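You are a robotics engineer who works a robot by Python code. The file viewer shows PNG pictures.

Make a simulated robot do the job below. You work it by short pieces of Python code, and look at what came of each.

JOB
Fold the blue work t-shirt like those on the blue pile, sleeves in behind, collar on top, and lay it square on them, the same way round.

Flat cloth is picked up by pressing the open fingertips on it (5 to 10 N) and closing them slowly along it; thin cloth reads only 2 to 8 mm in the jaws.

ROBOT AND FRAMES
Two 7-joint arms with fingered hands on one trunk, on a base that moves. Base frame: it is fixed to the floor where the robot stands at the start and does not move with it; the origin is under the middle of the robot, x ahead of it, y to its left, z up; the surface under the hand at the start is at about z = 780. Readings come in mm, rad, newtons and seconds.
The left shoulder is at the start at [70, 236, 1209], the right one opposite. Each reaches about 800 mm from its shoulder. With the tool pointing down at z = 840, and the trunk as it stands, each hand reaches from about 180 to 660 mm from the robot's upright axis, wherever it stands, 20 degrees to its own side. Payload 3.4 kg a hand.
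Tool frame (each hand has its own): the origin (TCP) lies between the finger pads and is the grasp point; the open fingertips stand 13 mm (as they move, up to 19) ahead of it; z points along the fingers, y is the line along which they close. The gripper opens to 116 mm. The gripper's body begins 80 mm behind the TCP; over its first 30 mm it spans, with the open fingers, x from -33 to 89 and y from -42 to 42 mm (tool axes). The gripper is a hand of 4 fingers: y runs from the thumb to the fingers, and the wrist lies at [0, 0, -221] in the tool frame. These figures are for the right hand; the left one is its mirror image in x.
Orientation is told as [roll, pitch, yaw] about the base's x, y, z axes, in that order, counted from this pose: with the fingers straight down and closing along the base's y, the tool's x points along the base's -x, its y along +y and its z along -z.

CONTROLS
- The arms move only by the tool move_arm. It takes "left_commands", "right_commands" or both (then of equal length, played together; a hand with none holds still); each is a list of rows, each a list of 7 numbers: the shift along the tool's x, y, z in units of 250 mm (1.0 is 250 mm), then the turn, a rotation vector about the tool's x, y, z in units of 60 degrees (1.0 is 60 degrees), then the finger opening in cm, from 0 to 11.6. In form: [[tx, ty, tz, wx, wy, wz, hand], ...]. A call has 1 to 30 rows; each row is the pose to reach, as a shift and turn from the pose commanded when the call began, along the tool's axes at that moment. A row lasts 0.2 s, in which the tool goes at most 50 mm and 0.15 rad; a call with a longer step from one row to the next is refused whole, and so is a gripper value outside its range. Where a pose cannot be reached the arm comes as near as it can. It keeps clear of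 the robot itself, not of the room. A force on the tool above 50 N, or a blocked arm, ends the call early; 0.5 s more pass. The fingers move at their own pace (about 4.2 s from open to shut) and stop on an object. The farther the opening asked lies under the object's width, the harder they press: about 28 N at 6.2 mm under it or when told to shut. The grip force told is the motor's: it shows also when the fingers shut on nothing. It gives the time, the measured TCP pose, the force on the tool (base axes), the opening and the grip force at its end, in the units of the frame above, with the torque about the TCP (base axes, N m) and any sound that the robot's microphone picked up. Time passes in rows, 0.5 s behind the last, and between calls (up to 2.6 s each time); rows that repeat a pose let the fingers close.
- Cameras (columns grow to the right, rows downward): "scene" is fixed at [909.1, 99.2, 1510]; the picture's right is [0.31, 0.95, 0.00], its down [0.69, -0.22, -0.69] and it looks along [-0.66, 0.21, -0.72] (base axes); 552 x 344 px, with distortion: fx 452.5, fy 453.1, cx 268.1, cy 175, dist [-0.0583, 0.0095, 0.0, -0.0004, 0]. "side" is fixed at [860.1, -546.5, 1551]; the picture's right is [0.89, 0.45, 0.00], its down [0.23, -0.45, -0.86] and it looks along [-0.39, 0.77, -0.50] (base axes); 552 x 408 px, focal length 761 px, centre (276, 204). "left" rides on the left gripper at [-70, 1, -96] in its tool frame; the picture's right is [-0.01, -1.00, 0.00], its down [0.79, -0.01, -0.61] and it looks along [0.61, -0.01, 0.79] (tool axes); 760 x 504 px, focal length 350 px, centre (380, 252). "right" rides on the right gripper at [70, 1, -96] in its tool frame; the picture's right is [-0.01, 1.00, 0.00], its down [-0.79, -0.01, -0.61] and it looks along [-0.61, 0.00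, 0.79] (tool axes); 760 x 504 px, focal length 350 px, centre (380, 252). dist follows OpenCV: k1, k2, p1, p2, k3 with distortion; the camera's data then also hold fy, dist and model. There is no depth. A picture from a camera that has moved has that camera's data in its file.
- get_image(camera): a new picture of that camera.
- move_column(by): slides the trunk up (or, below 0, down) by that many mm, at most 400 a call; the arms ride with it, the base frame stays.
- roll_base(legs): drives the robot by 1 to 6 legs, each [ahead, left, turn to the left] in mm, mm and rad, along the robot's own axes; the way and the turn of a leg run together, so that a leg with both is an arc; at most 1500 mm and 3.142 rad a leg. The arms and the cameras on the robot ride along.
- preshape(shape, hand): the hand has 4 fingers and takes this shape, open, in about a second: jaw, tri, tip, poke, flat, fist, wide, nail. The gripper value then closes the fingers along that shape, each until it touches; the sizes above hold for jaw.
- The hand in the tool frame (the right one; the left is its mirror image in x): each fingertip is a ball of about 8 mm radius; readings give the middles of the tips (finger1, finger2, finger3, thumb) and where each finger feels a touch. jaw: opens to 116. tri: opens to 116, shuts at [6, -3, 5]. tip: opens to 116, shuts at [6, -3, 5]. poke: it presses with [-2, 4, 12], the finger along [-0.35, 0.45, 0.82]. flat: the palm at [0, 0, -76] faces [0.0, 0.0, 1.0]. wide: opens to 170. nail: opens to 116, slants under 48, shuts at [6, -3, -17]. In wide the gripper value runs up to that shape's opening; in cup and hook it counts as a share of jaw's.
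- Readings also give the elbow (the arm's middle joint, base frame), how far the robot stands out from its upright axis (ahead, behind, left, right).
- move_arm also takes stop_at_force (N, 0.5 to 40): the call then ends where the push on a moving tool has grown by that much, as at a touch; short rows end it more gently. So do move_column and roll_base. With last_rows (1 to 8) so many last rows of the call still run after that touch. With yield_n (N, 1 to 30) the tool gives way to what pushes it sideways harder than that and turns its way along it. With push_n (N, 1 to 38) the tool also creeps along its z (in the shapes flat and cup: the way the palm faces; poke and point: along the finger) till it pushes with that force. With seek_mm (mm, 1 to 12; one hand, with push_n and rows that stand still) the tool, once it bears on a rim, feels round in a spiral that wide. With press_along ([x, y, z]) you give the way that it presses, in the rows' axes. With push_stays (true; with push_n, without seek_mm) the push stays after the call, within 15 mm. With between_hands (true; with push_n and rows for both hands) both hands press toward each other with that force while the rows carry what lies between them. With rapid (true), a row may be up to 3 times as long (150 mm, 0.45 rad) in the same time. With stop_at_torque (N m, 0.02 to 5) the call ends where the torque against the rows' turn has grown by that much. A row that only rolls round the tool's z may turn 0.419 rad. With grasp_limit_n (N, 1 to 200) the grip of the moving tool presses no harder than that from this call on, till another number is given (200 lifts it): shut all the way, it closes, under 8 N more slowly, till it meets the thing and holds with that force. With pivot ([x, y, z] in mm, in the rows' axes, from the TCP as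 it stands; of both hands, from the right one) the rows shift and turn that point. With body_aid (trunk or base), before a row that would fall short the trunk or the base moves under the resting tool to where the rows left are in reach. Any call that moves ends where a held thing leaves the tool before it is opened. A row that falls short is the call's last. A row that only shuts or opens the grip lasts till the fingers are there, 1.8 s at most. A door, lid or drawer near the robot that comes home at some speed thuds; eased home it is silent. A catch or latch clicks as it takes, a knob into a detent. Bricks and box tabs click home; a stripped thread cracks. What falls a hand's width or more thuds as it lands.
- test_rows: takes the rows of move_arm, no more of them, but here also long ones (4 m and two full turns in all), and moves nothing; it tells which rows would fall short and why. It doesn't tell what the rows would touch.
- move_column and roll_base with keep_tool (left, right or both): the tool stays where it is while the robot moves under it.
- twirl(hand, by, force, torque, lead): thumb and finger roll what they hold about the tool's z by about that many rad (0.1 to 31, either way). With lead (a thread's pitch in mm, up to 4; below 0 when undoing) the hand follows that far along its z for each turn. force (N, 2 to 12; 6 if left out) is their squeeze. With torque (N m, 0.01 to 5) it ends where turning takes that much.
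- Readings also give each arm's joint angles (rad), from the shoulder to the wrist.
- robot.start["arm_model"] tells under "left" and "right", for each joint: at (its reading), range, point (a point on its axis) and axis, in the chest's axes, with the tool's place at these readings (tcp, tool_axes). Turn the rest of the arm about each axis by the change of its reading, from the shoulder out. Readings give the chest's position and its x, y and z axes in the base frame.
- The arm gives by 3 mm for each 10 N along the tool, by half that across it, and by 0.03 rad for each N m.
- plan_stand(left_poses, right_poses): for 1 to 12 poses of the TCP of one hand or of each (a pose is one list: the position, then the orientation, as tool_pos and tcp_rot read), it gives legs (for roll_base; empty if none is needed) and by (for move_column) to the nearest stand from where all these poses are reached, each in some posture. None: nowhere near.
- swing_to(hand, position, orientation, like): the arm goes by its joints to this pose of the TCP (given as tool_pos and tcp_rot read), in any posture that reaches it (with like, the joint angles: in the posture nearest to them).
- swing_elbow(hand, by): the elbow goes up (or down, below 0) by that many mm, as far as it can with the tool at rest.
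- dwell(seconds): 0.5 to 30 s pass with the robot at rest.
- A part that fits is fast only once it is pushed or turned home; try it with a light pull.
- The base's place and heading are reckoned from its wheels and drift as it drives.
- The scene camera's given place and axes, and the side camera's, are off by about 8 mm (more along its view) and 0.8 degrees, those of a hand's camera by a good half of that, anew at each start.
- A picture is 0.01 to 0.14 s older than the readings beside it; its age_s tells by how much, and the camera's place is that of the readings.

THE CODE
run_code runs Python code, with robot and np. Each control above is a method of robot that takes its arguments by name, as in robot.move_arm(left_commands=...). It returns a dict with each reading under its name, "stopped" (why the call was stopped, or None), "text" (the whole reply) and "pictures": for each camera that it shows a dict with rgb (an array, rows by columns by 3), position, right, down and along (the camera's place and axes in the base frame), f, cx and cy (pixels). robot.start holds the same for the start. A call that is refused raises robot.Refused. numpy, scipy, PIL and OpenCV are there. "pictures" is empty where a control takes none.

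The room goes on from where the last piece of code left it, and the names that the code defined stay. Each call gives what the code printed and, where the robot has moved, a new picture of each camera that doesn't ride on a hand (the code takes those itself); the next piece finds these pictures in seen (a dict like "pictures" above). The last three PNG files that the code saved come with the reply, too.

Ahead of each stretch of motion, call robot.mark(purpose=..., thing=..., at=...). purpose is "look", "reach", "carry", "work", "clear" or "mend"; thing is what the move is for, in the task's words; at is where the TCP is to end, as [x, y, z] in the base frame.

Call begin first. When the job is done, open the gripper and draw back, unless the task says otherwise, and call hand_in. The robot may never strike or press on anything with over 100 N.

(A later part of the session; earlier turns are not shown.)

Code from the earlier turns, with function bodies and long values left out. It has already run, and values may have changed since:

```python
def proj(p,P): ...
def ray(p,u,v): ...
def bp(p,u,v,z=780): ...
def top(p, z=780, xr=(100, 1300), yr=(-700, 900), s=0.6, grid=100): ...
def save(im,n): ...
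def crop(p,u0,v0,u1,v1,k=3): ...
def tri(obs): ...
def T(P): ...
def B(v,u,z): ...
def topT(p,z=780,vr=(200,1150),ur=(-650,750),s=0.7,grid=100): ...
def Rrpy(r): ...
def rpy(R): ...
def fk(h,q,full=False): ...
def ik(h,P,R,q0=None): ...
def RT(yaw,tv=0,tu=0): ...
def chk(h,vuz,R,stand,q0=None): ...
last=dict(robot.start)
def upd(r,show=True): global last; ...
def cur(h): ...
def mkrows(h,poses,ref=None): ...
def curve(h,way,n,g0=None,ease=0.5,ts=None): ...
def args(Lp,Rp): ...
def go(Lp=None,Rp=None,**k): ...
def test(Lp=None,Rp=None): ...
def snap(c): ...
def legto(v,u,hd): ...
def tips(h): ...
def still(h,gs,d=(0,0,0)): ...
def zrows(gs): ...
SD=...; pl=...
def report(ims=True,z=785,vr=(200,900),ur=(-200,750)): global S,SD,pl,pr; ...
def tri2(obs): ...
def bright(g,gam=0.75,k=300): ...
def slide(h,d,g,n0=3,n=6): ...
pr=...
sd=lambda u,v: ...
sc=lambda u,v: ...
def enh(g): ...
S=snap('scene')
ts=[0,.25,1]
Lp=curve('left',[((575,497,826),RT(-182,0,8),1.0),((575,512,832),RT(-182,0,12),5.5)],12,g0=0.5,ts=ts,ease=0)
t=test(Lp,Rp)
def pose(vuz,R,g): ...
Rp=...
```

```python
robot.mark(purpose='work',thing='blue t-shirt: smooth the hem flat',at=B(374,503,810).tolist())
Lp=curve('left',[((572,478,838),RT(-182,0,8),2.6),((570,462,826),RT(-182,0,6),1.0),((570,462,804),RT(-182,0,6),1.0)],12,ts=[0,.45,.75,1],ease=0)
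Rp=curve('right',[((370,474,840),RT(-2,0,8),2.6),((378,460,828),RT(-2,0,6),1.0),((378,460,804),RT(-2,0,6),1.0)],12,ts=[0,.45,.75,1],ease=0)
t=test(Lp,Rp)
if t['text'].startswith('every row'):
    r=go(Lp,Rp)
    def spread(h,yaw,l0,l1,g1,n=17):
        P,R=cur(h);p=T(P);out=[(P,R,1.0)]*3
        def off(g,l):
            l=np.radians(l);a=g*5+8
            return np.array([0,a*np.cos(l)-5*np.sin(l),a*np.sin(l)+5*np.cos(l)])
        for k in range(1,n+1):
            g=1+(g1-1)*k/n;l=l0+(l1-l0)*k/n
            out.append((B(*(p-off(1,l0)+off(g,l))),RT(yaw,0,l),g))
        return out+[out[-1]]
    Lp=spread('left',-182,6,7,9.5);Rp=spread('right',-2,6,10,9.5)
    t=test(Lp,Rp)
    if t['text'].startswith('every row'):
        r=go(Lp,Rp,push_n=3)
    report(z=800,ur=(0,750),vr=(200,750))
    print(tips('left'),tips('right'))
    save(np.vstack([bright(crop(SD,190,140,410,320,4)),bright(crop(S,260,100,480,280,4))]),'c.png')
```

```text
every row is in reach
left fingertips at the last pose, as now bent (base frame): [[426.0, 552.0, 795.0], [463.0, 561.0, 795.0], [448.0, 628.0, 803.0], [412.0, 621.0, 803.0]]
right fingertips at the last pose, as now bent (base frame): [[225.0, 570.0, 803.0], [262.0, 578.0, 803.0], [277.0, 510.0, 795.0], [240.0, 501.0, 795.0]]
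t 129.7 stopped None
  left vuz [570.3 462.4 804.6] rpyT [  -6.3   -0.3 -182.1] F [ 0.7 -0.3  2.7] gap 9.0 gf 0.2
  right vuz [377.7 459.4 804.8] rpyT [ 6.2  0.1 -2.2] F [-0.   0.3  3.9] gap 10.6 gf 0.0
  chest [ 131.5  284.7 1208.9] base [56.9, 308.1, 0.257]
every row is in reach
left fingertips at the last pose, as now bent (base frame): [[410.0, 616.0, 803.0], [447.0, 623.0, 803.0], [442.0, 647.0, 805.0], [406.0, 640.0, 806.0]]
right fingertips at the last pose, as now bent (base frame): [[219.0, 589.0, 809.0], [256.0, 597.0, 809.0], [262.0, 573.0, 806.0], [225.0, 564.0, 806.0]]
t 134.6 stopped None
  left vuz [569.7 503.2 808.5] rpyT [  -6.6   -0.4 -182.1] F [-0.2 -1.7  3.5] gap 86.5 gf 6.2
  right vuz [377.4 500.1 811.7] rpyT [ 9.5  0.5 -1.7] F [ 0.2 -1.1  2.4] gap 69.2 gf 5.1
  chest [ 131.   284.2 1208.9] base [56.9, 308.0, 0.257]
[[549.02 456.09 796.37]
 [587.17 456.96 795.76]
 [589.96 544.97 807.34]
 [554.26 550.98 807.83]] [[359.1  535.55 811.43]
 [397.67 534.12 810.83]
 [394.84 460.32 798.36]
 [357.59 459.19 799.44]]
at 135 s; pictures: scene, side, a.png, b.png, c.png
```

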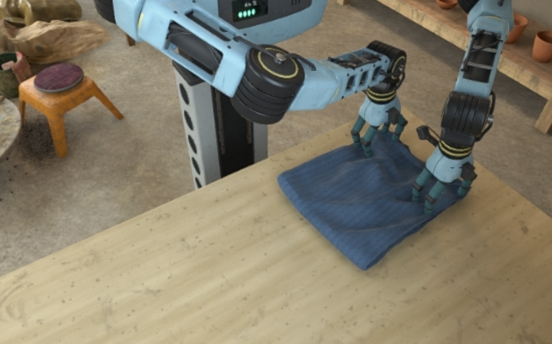

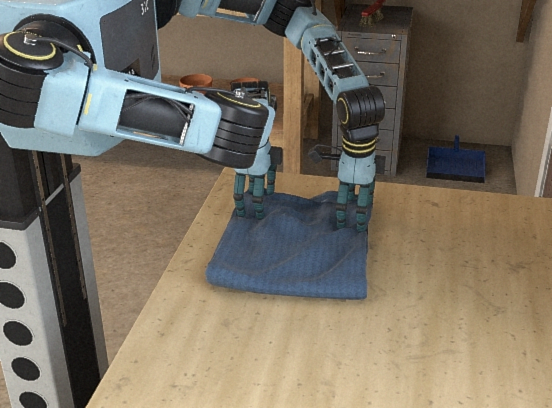

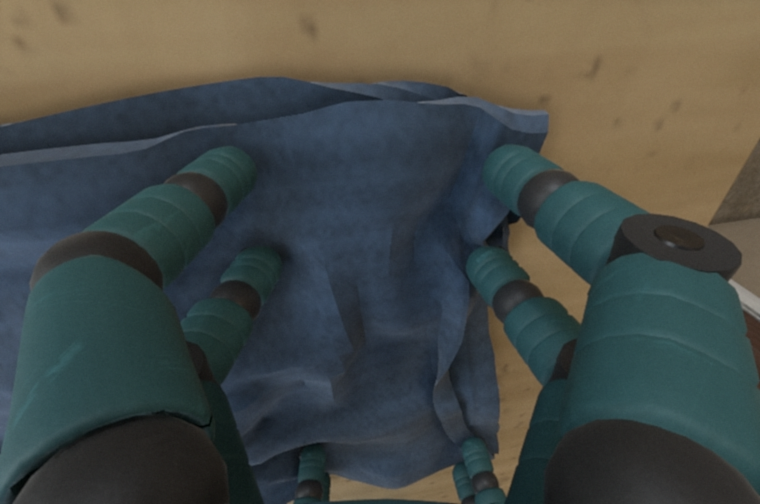

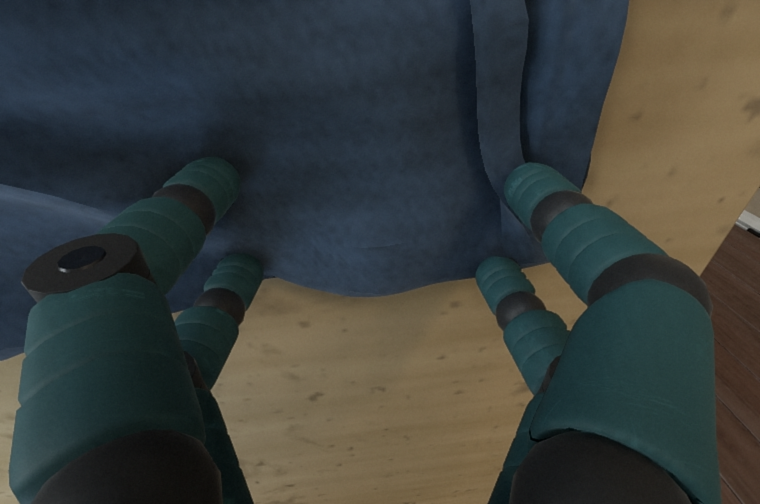

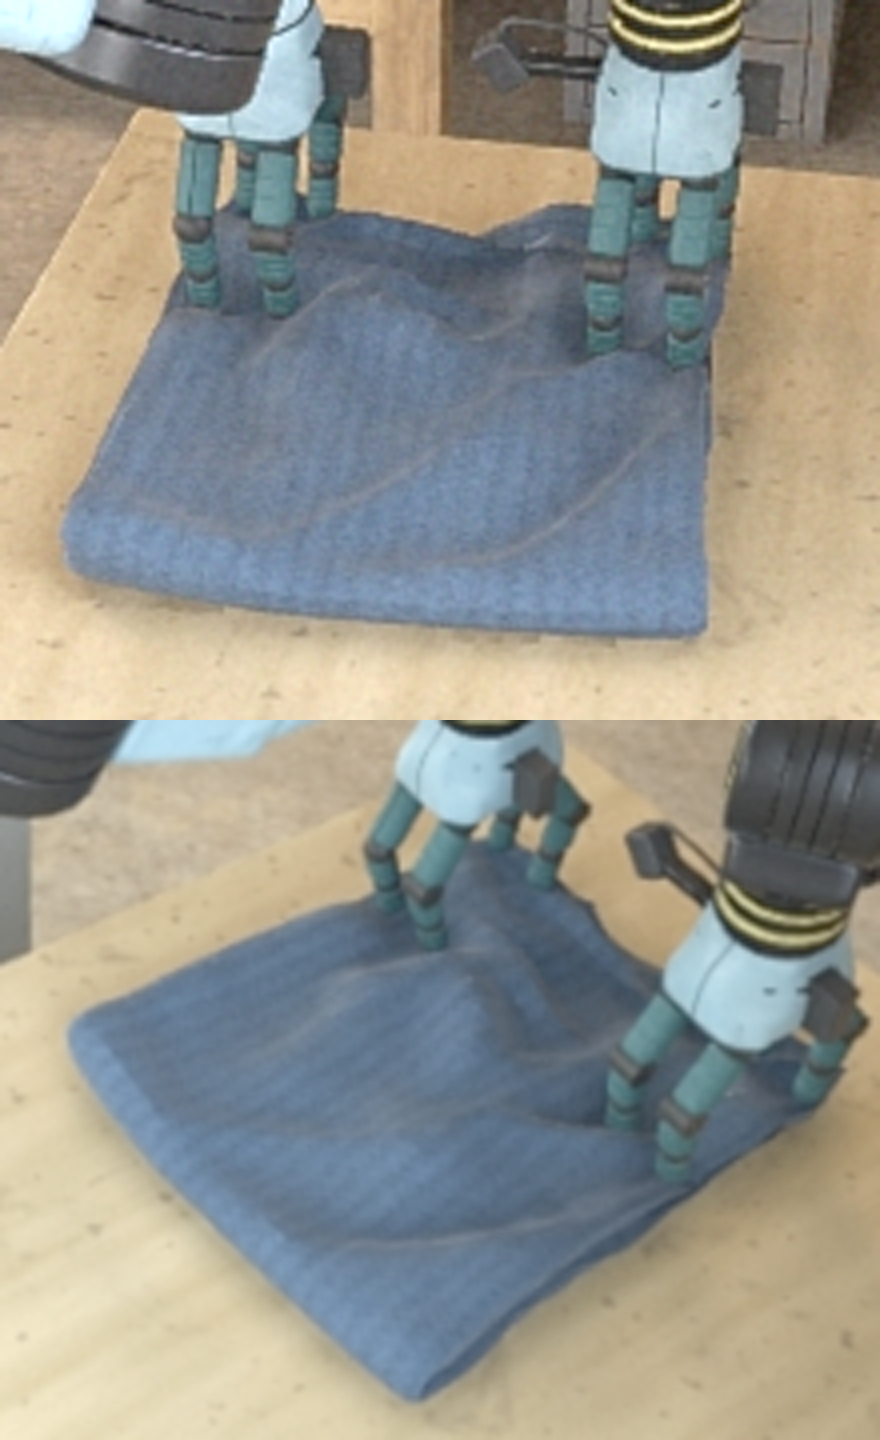

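```python
robot.mark(purpose='reach',thing='folded blue t-shirt: corners of the cross fold',at=B(378,255,797).tolist())
ts=[0,.14,.34,.8,1]
Lp=curve('left',[((570,512,820),RT(-182,0,7),9.2),((572,500,868),RT(-182,0,7),9.0),((585,310,872),RT(-180,0,5),5.6),((588,265,848),RT(-180,0,5),5.2)],18,g0=9.0,ts=ts,ease=0.1)
Rp=curve('right',[((377,509,823),RT(-2,0,12),8.5),((377,495,870),RT(-2,0,10),8.2),((378,302,872),RT(0,0,5),5.6),((378,255,848),RT(0,0,5),5.2)],18,g0=8.0,ts=ts,ease=0.1)
t=test(Lp,Rp)
if t['text'].startswith('every row'):
    r=go(Lp,Rp);report(z=790,ur=(0,750),vr=(200,750))
    save(np.hstack([topT(pr,795,(300,650),(180,400),2.5,25),topT(pl,795,(300,650),(180,400),2.5,25)]),'d.png')
```

```text
every row is in reach
left fingertips at the last pose, as now bent (base frame): [[497.0, 358.0, 834.0], [533.0, 368.0, 834.0], [512.0, 448.0, 843.0], [475.0, 443.0, 843.0]]
right fingertips at the last pose, as now bent (base frame): [[275.0, 370.0, 844.0], [313.0, 379.0, 843.0], [330.0, 311.0, 836.0], [295.0, 299.0, 836.0]]
t 139.7 stopped None
  left vuz [588.8 265.5 845.5] rpyT [  -5.4    0.1 -179.7] F [-0.1  0.1 -0.6] gap 52.7 gf 0.0
  right vuz [378.9 255.9 845.3] rpyT [ 5.4 -0.1 -0.1] F [-0.2  0.1  0.2] gap 52.8 gf 0.1
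  chest [ 132.2  283.  1208.1] base [56.9, 308.1, 0.257]
at 140 s; pictures: scene, side, b.png, c.png, d.png
```

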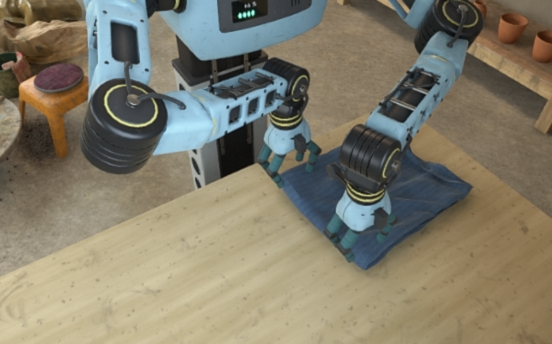

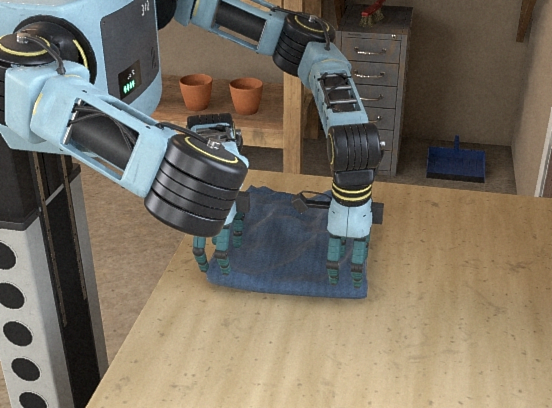

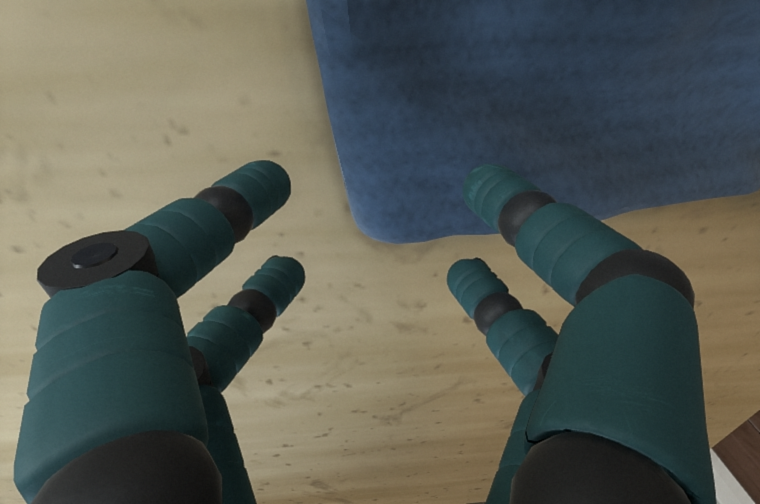

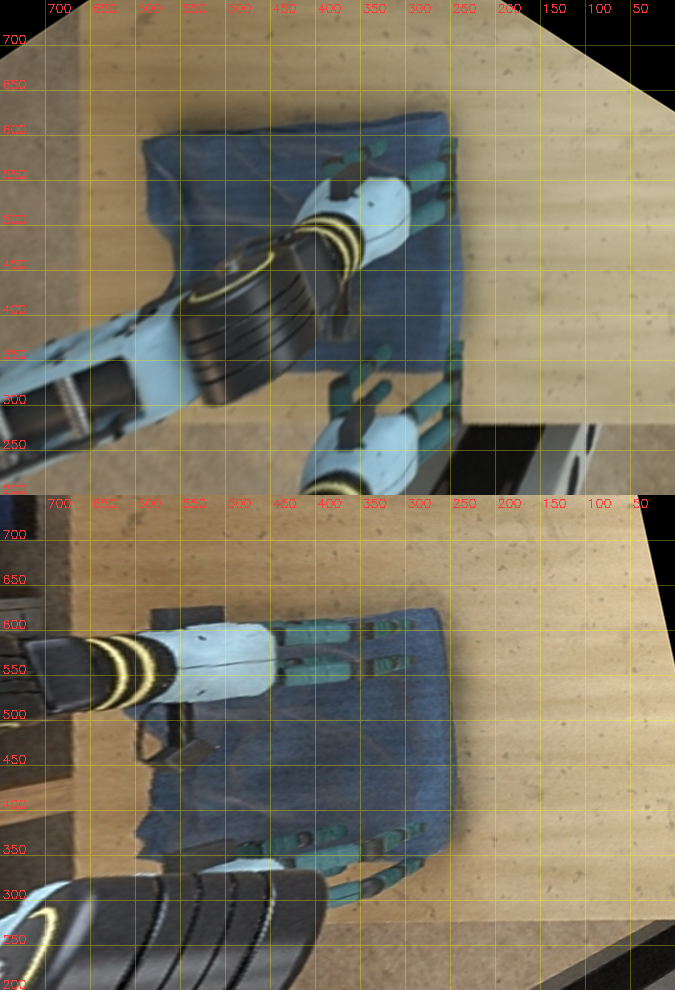

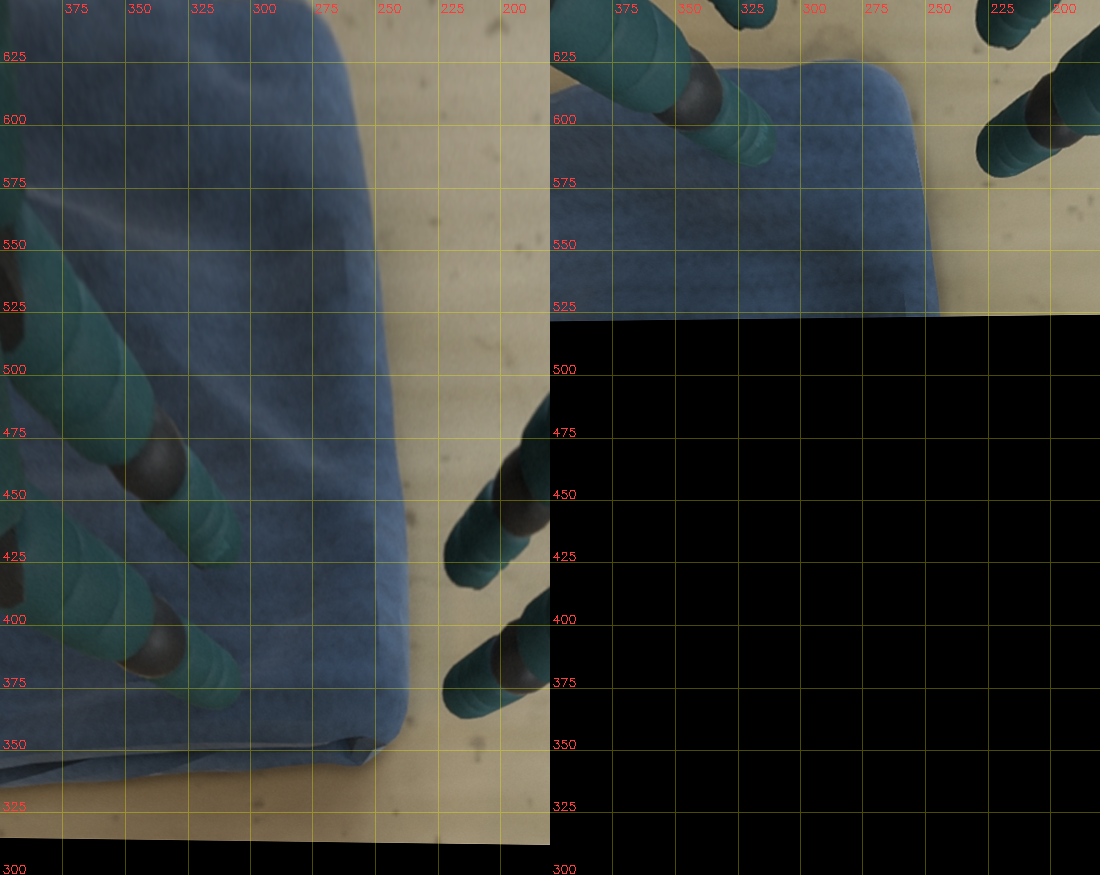

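```python
P16={'right':pr,'left':pl,'scene':S,'side':SD}
Lp=curve('left',[((585,272,800),RT(-175,0,5),5.3)],5)
Rp=curve('right',[((386,256,800),RT(2,0,5),5.3)],5)
t=test(Lp,Rp)
if t['text'].startswith('every row'):
    r=go(Lp,Rp)
    gs=[5.3]*3+list(np.linspace(5.3,0,10)[1:])+[0]
    r=upd(robot.move_arm(left_commands=zrows(gs),right_commands=zrows(gs),push_n=6))
    print(r['left_fingertips'],r['right_fingertips'])
    report(z=790,ur=(0,750),vr=(200,750))
    save(np.vstack([bright(crop(SD,170,160,410,330,4)),bright(crop(S,250,110,490,290,4))]),'c.png')
```

```text
every row is in reach
left fingertips at the last pose, as now bent (base frame): [[492.0, 372.0, 792.0], [528.0, 385.0, 792.0], [505.0, 449.0, 798.0], [470.0, 438.0, 798.0]]
right fingertips at the last pose, as now bent (base frame): [[281.0, 372.0, 798.0], [317.0, 383.0, 798.0], [337.0, 317.0, 792.0], [302.0, 306.0, 792.0]]
t 141.2 stopped None
  left vuz [585.1 271.8 800.2] rpyT [  -5.2    0.3 -175.1] F [ 0.2 -0.4  1.6] gap 52.7 gf 0.1
  right vuz [384.9 255.9 800.7] rpyT [ 5.2 -0.2  2.1] F [-0.6  0.7  2.2] gap 52.8 gf 0.0
  chest [ 131.8  283.  1208.1] base [56.9, 308.1, 0.257]
t 145.6 stopped None
  left vuz [584.9 272.8 797.7] rpyT [  -5.3    0.4 -175.1] F [-1.4  1.3  6.8] gap 16.1 gf 28.1
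  right vuz [385.3 257.8 798.5] rpyT [ 5.4 -0.3  2.2] F [-0.   1.5  6.5] gap 19.3 gf 28.3
  chest [ 130.6  283.7 1208.1] base [56.9, 308.1, 0.257]
[[-18.6, 7.6, 2.7], [19.9, 8.6, 1.2], [19.1, -9.2, 1.7], [-18.7, -11.9, 1.5]] [[18.4, 9.8, 0.9], [-19.6, 11.3, 1.5], [-19.0, -9.8, 2.0], [17.1, -10.8, 1.5]]
at 146 s; pictures: scene, side, a.png, b.png, c.png
```

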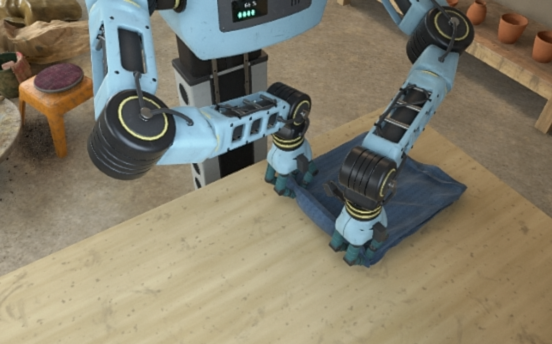

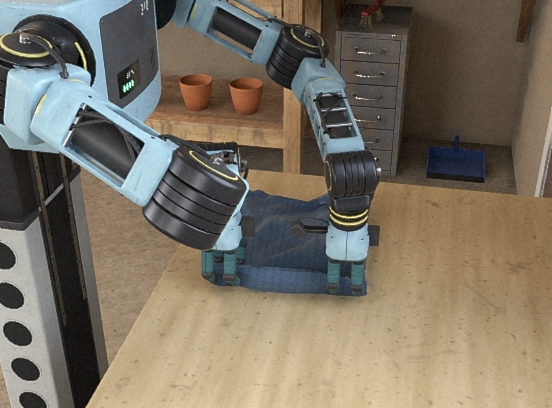

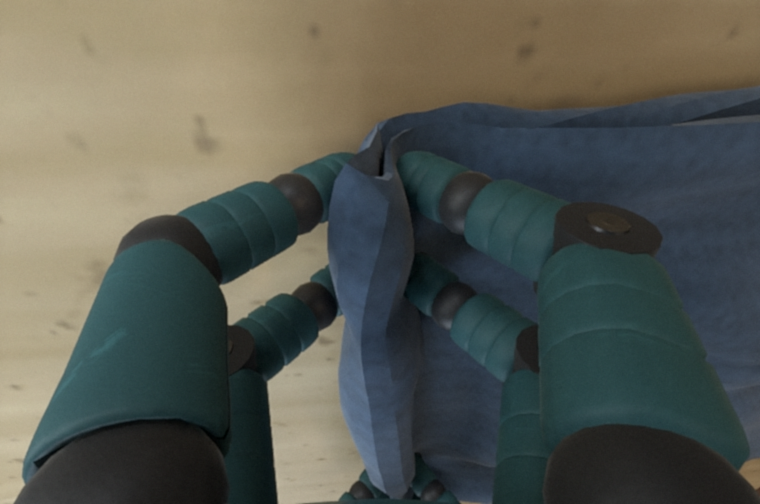

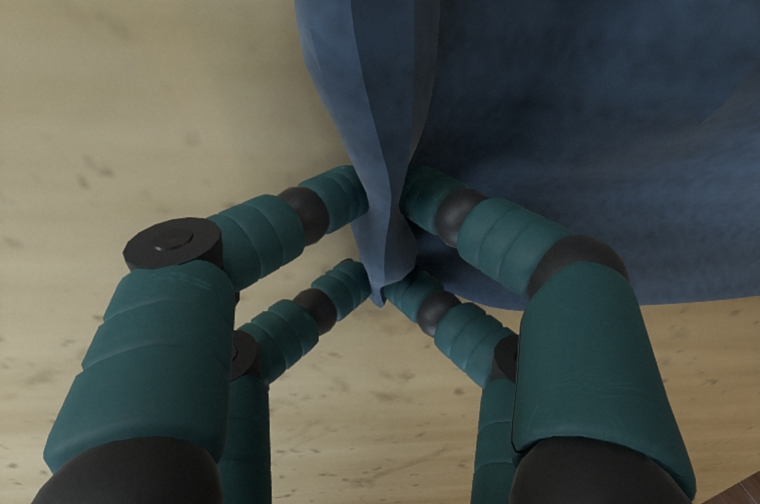

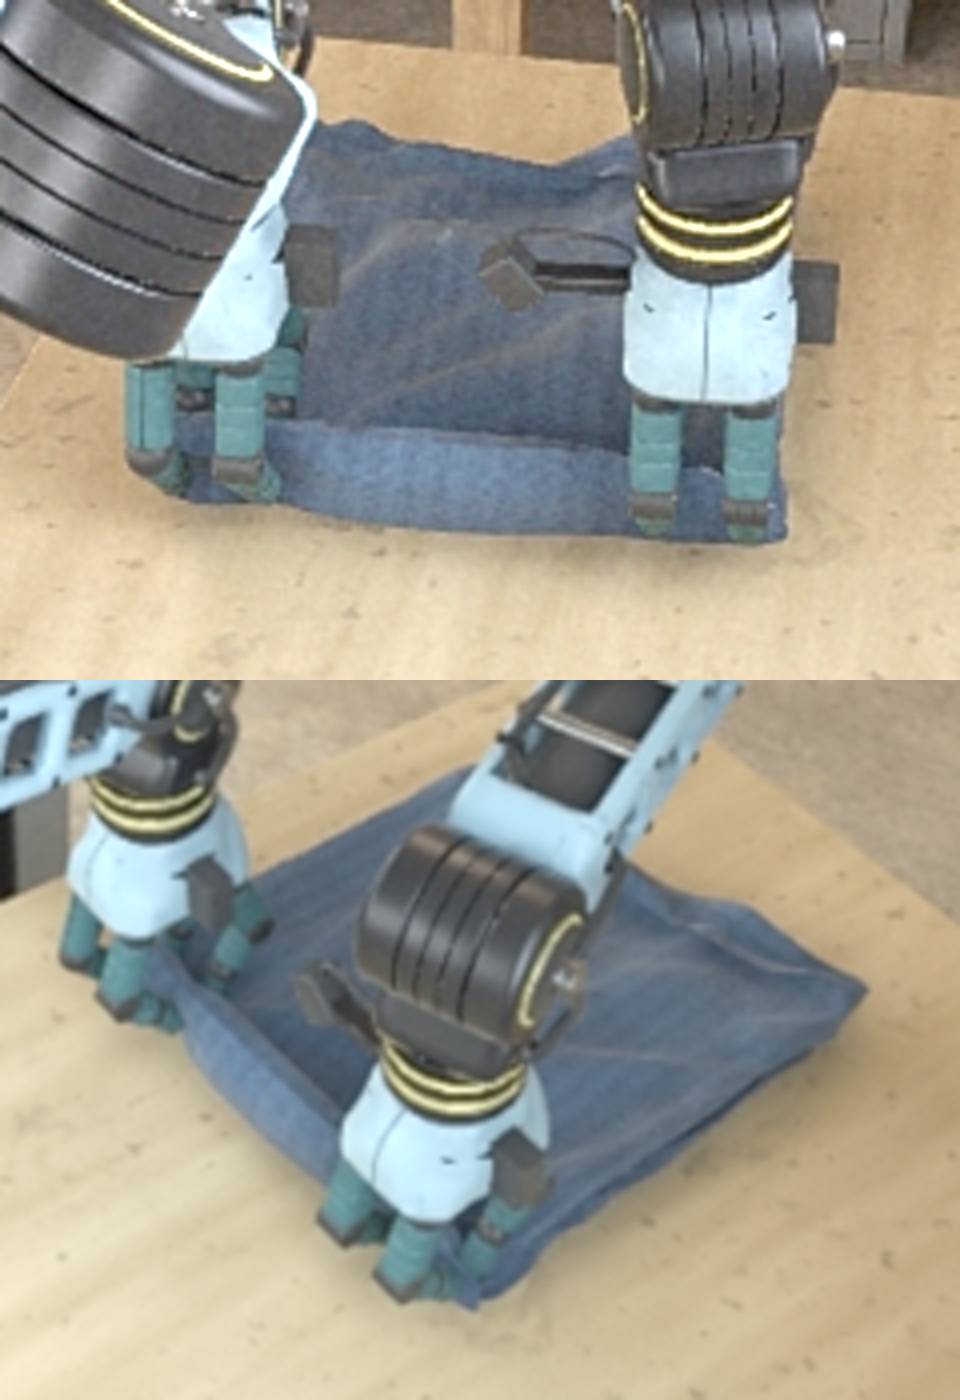

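```python
SEP=float(np.linalg.norm((cur('left')[0]-cur('right')[0])[:2]));print(SEP)
def pair(cv,cu,z,ang,lean=0,sep=None):
    """ang: direction right->left hand, from +v toward +u; lean: fingers toward the side the collar layer faces"""
    sep=sep or SEP;a=np.radians(ang);d=np.array([np.cos(a),np.sin(a)])*sep/2
    tv,tu=lean*np.sin(a),-lean*np.cos(a)
    return ((cv+d[0],cu+d[1],z),RT(ang-180,tv,tu),0),((cv-d[0],cu-d[1],z),RT(ang-1,tv,tu),0)
for zt in (1209,1310):
    print('trunk',zt)
    q={h:last[h+'_joint angles'] for h in ('left','right')}
    for st,pp in [((130,283),(485,310,960,4,-5)),((130,283),(490,330,1120,4,0)),((130,283),(550,260,1180,45,12)),((130,283),(650,150,1185,90,25)),((240,-225),(930,-362,1150,90,45)),((240,-225),(760,-362,1070,90,48)),((240,-225),(610,-362,838,90,50))]:
        for h,w in zip(('left','right'),pair(*pp)):
            q[h],e,el=chk(h,w[0],w[1],st+(0,zt),q[h]);print(pp,h,q[h],round(e,1),el.round())
```

```text
200.17617240820647
trunk 1209
(485, 310, 960, 4, -5) left [ 1.39  0.32 -1.45  1.58  1.38 -1.72 -0.26] 0.0 [ 462.  576. 1165.]
(485, 310, 960, 4, -5) right [ 1.53  0.31 -1.64  2.23  1.46 -1.45  0.31] 0.0 [ 466.  -10. 1195.]
(490, 330, 1120, 4, 0) left [ 1.62  0.37 -1.22  1.56  1.61 -1.94 -0.3 ] 0.0 [ 461.  591. 1232.]
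(490, 330, 1120, 4, 0) right [ 1.79  0.14 -1.3   1.99  1.9  -1.75  0.29] 0.0 [ 463.   34. 1278.]
(550, 260, 1180, 45, 12) left [ 1.69  0.39 -1.14  1.51  1.59 -1.86  0.35] 0.0 [ 456.  598. 1253.]
(550, 260, 1180, 45, 12) right [ 1.92  0.52 -1.28  2.01  1.91 -1.99 -0.79] 0.0 [ 429.  -68. 1303.]
(650, 150, 1185, 90, 25) left [ 1.77  0.1  -1.25  1.39  1.27 -1.81  1.21] 0.0 [ 465.  518. 1273.]
(650, 150, 1185, 90, 25) right [ 1.85  0.94 -1.36  1.82  1.51 -1.68 -2.26] 0.0 [ 371. -160. 1266.]
(930, -362, 1150, 90, 45) left [ 1.71 -0.07 -1.45  0.87  0.97 -1.28  0.98] 0.0 [ 575.  -37. 1252.]
(930, -362, 1150, 90, 45) right [ 1.71  0.74 -1.47  1.41  1.14 -1.17 -2.39] 0.0 [ 525. -627. 1242.]
(760, -362, 1070, 90, 48) left [ 1.58  0.23 -1.56  1.84  0.75 -1.61  1.59] 0.0 [ 580.   43. 1214.]
(760, -362, 1070, 90, 48) right [ 1.57  1.24 -1.54  2.3   0.83 -1.22 -1.93] 0.0 [ 422. -713. 1210.]
(610, -362, 838, 90, 50) left [ 1.14  0.07 -2.06  1.92  0.21 -1.72  2.11] 0.0 [ 552.    2. 1084.]
(610, -362, 838, 90, 50) right [ 0.94  1.28 -2.    2.4  -0.37 -1.17 -1.27] 0.0 [ 384. -717. 1138.]
trunk 1310
(485, 310, 960, 4, -5) left [ 1.25  0.29 -1.57  1.48  1.25 -1.54 -0.29] 0.0 [ 453.  568. 1225.]
(485, 310, 960, 4, -5) right [ 1.36  0.28 -1.87  2.13  1.19 -1.3   0.29] 0.0 [ 460.   -5. 1246.]
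(490, 330, 1120, 4, 0) left [ 1.46  0.43 -1.35  1.66  1.48 -1.75 -0.3 ] 0.0 [ 456.  606. 1288.]
(490, 330, 1120, 4, 0) right [ 1.61  0.16 -1.5   2.09  1.65 -1.62  0.31] 0.0 [ 471.   30. 1324.]
(550, 260, 1180, 45, 12) left [ 1.5   0.48 -1.22  1.68  1.46 -1.69  0.38] 0.0 [ 452.  619. 1303.]
(550, 260, 1180, 45, 12) right [ 1.72  0.57 -1.4   2.18  1.67 -1.86 -0.73] 0.0 [ 439.  -80. 1351.]
(650, 150, 1185, 90, 25) left [ 1.54  0.16 -1.3   1.54  1.1  -1.72  1.29] 0.0 [ 472.  533. 1309.]
(650, 150, 1185, 90, 25) right [ 1.69  1.04 -1.48  1.97  1.36 -1.47 -2.19] 0.0 [ 359. -176. 1333.]
(930, -362, 1150, 90, 45) left [ 1.51 -0.03 -1.48  0.95  0.79 -1.19  1.1 ] 0.0 [ 579.  -27. 1298.]
(930, -362, 1150, 90, 45) right [ 1.55  0.78 -1.56  1.47  0.99 -1.   -2.26] 0.0 [ 522. -635. 1307.]
(760, -362, 1070, 90, 48) left [ 1.34  0.22 -1.64  1.79  0.49 -1.54  1.63] 0.0 [ 573.   41. 1246.]
(760, -362, 1070, 90, 48) right [ 1.34  1.21 -1.65  2.25  0.49 -1.08 -1.77] 0.0 [ 427. -709. 1279.]
(610, -362, 838, 90, 50) left [ 0.86  0.06 -2.09  1.58 -0.04 -1.53  2.09] 0.0 [ 507.    0. 1122.]
(610, -362, 838, 90, 50) right [ 0.74  1.05 -1.98  2.02 -0.54 -1.11 -1.07] 0.0 [ 407. -686. 1184.]
at 146 s; pictures: none, as the robot has not moved
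```

```python
def paircurve(pps,n,ts=None,ease=0.5):
    w=[pair(*p) for p in pps]
    if ts is None:
        c=[T((cur('left')[0]+cur('right')[0])/2)]+[np.array(p[:3],float) for p in pps]
        d=np.linalg.norm(np.diff(c,axis=0),axis=1)+1e-3;ts=np.r_[0,np.cumsum(d)]/d.sum()
    return curve('left',[x[0] for x in w],n,g0=0,ts=ts,ease=ease),curve('right',[x[1] for x in w],n,g0=0,ts=ts,ease=ease)
robot.mark(purpose='carry',thing='folded blue t-shirt to the blue pile',at=B(612,-462,838).tolist())
Lp,Rp=paircurve([(486,290,860,4.3,-8),(488,340,980,4.3,-8),(492,385,1090,4.3,-3),(498,385,1165,4.3,3)],22)
t=test(Lp,Rp)
if t['text'].startswith('every row'):
    r=go(Lp,Rp);report()
    save(np.vstack([bright(crop(SD,130,0,460,330,2.6)),bright(crop(S,200,0,530,290,2.6))]),'c.png')
```

```text
every row is in reach
left fingertips at the last pose, as now bent (base frame): [[465.0, 518.0, 1161.0], [501.0, 529.0, 1161.0], [495.0, 547.0, 1160.0], [458.0, 537.0, 1160.0]]
right fingertips at the last pose, as now bent (base frame): [[270.0, 470.0, 1161.0], [306.0, 483.0, 1160.0], [313.0, 463.0, 1161.0], [278.0, 450.0, 1161.0]]
t 151.6 stopped None
  left vuz [ 598.3  394.6 1162.3] rpyT [   3.5    0.2 -175.9] F [-0.4  0.2 -0.4] gap 15.7 gf 28.0
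  right vuz [ 399.5  378.1 1162.5] rpyT [-3.5  0.2  3.1] F [-0.2 -0.1 -0.7] gap 17.8 gf 27.6
  chest [ 132.4  284.5 1208.9] base [56.9, 308.1, 0.257]
at 152 s; pictures: scene, side, a.png, b.png, c.png
```

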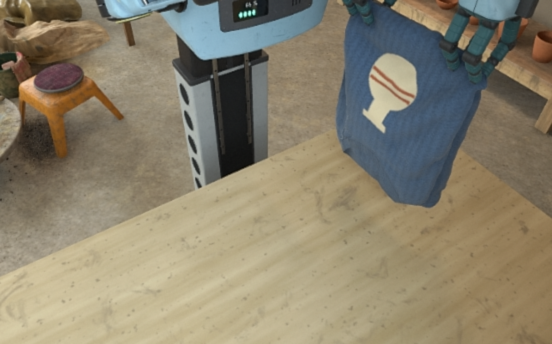

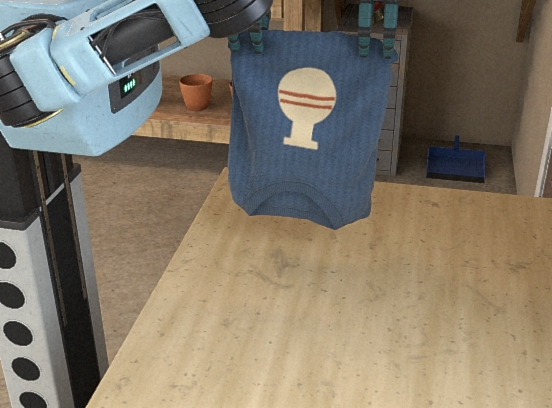

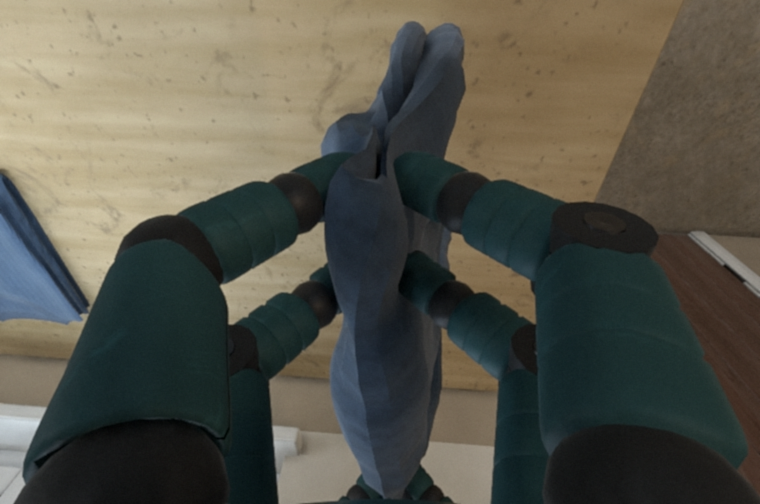

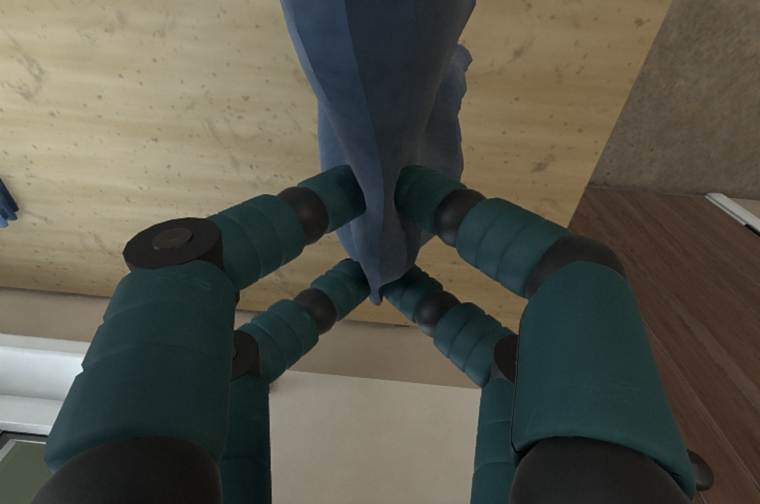

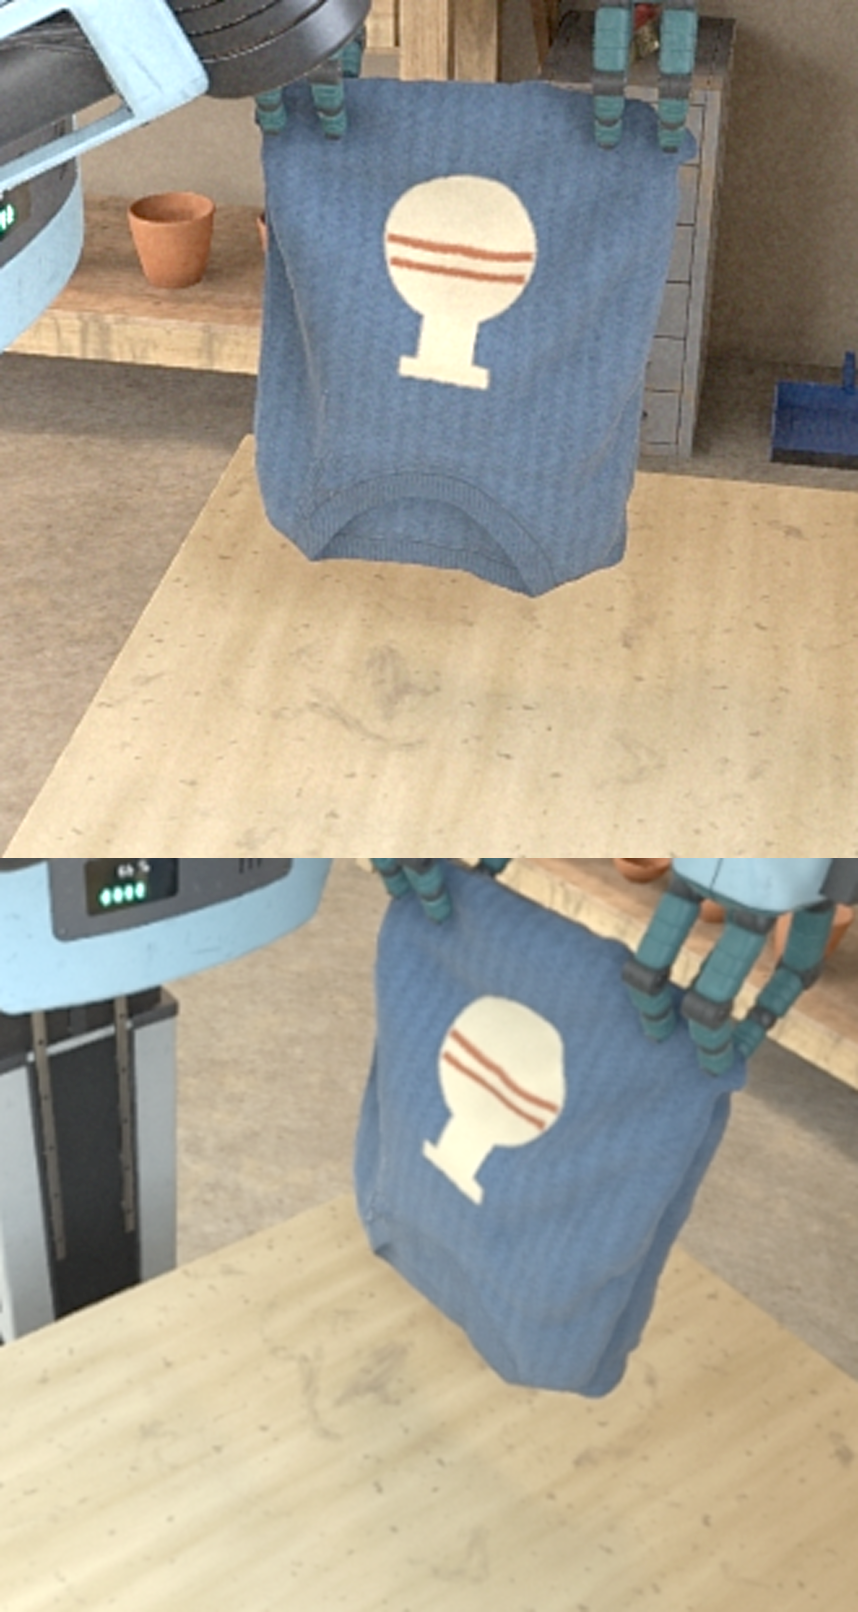

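```python
P17={'right':pr,'left':pl,'scene':S,'side':SD}
sd=lambda u,v:(SD,130+u/2.6,v/2.6); sc=lambda u,v:(S,200+u/2.6,(v-858)/2.6)
print('neck near',tri2([sd(314,560),sc(378,1255)]),'neck far',tri2([sd(534,597),sc(515,1385)]))
print('sh far',tri2([sd(622,562),sc(600,1396)]),'vase',tri2([sd(400,374),sc(423,1157)]),tri2([sd(489,388),sc(481,1203)]))
print('corner top',tri2([sd(695,150),sc(745,1085)]))
pps=[]
for k in range(1,7):
    f=k/6
    pps.append((498+f*152,385-f*237,1165+20*min(1,2*f),4.3+f*85.7,3+f*19))
Lp,Rp=paircurve(pps,24,ease=0.8)
t=test(Lp,Rp)
```

```text
neck near (array([404., 382., 848.]), [array([0.8, 1.1]), array([-0.1, -1.1])]) neck far (array([556., 394., 831.]), [array([1.4, 1.6]), array([-0.3, -1.9])])
sh far (array([610., 422., 851.]), [array([0.6, 0.6]), array([-0.1, -0.8])]) vase (array([ 473.,  338., 1017.]), [array([0.9, 1.5]), array([-0.1, -1.6])]) (array([ 527.,  341., 1013.]), [array([0.4, 0.6]), array([-0. , -0.7])])
corner top (array([ 639.,  389., 1156.]), [array([0.8, 1.4]), array([-0.1, -1.9])])
every row is in reach
left fingertips at the last pose, as now bent (base frame): [[580.0, 386.0, 1185.0], [571.0, 423.0, 1186.0], [555.0, 419.0, 1179.0], [562.0, 382.0, 1178.0]]
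right fingertips at the last pose, as now bent (base frame): [[614.0, 190.0, 1180.0], [604.0, 227.0, 1179.0], [623.0, 231.0, 1187.0], [633.0, 195.0, 1187.0]]
at 152 s; pictures: scene, side
```

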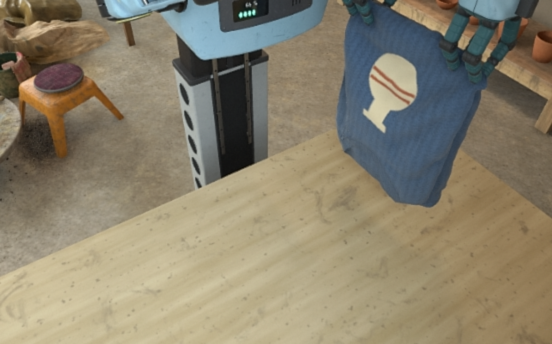

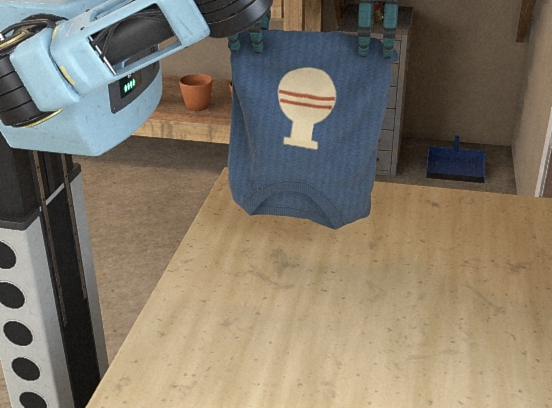

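```python
r=go(Lp,Rp)
leg=legto(235,-220,0);print(leg)
r=upd(robot.roll_base(legs=[leg]));print([l for l in r['text'].split('\n') if 'sound' in l or 'bump' in l])
pr=snap('right');pl=snap('left');save(pr['rgb'],'a.png');save(pl['rgb'],'b.png')
save(np.hstack([topT(pr,815,(450,1100),(-650,-100),1.1,50),topT(pl,815,(450,1100),(-650,-100),1.1,50)]),'c.png')
```

```text
t 158.5 stopped None
  left vuz [ 649.7  247.7 1184.5] rpyT [ 21.9   0.2 -90. ] F [-0.8 -0.8 -0.4] gap 15.2 gf 28.0
  right vuz [ 650.4   48.7 1185.1] rpyT [-22.1  -0.6  88.9] F [-0.3 -0.9 -2. ] gap 17.2 gf 28.0
  chest [ 132.6  282.3 1209.3] base [56.9, 308.1, 0.257]
[101.78044090365181, -504.2408207419684, -0.003927258460822203]
t 162.0 stopped None
  left vuz [ 756.2 -246.1 1185.2] rpyT [ 21.9   0.1 -89.5] F [-0.8 -1.  -0.1] gap 15.2 gf 28.0
  right vuz [ 757.8 -444.7 1185.7] rpyT [-22.1  -0.4  89.7] F [-0.3 -1.3 -2. ] gap 17.2 gf 28.0
  chest [ 238.9 -216.4 1209.3] base [284.5, -150.5, 0.265]
[]
at 162 s; pictures: scene, side, a.png, b.png, c.png
```

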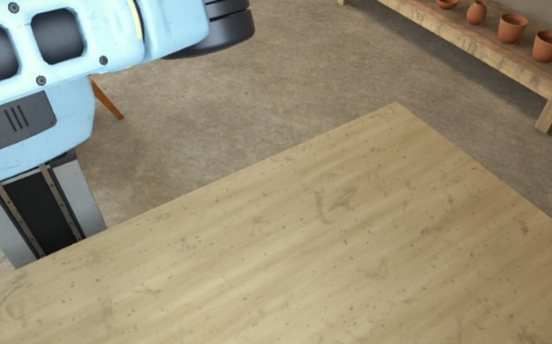

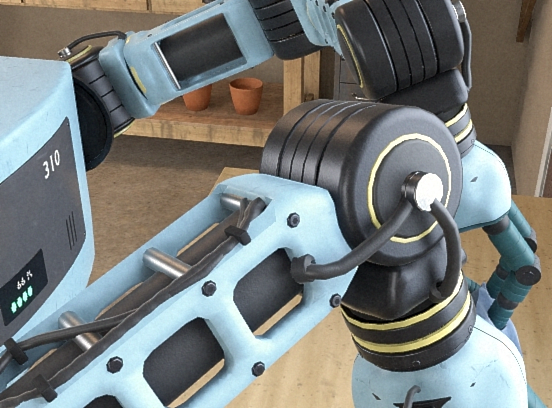

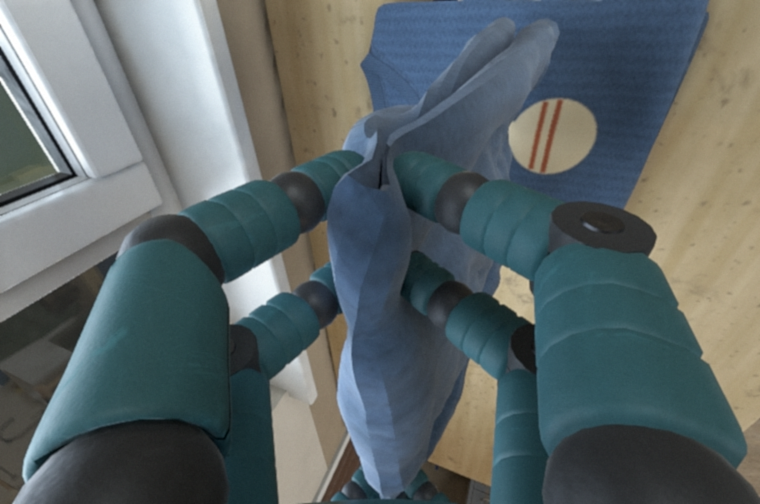

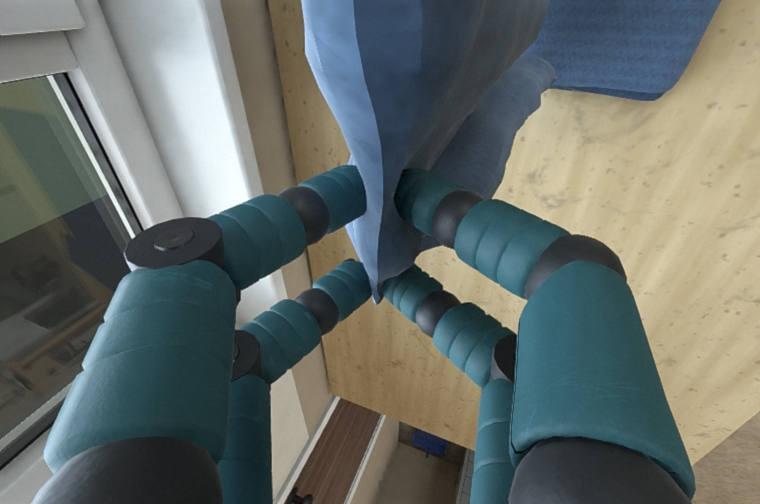

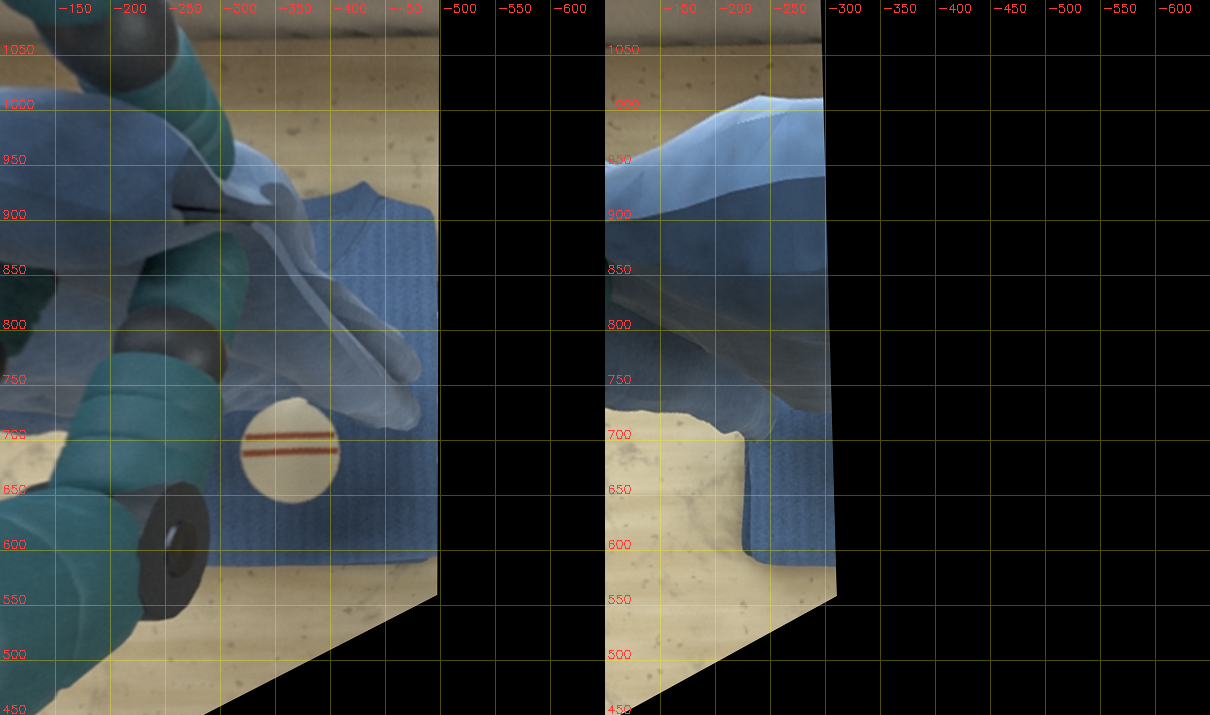

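```python
P18={'right':pr,'left':pl}
Lp,Rp=paircurve([(850,-341,1180,92.5,33),(938,-337,1158,94.5,42)],16,ease=1.0)
t=test(Lp,Rp)
def rep2(z=815):
    global pr,pl
    pr=snap('right');pl=snap('left');save(pr['rgb'],'a.png');save(pl['rgb'],'b.png')
    save(np.hstack([topT(pr,z,(500,1100),(-600,-150),1.3,50),topT(pl,z,(500,1100),(-600,-150),1.3,50)]),'c.png')
if t['text'].startswith('every row'):
    r=go(Lp,Rp);rep2()
```

```text
every row is in reach
left fingertips at the last pose, as now bent (base frame): [[974.0, -14.0, 1162.0], [962.0, 22.0, 1162.0], [950.0, 18.0, 1150.0], [961.0, -18.0, 1149.0]]
right fingertips at the last pose, as now bent (base frame): [[1027.0, -208.0, 1150.0], [1015.0, -172.0, 1149.0], [1029.0, -167.0, 1163.0], [1041.0, -203.0, 1163.0]]
t 167.7 stopped None
  left vuz [ 931.  -239.7 1157.7] rpyT [ 42.2   0.2 -85.6] F [-2.4 -1.7 -1. ] gap 15.1 gf 27.8
  right vuz [ 946.9 -438.9 1157.2] rpyT [-41.9  -0.8  93.6] F [-0.5 -1.3 -2.7] gap 16.7 gf 27.7
  chest [ 240.3 -218.4 1209. ] base [284.5, -150.7, 0.265]
at 168 s; pictures: scene, side, a.png, b.png, c.png
```

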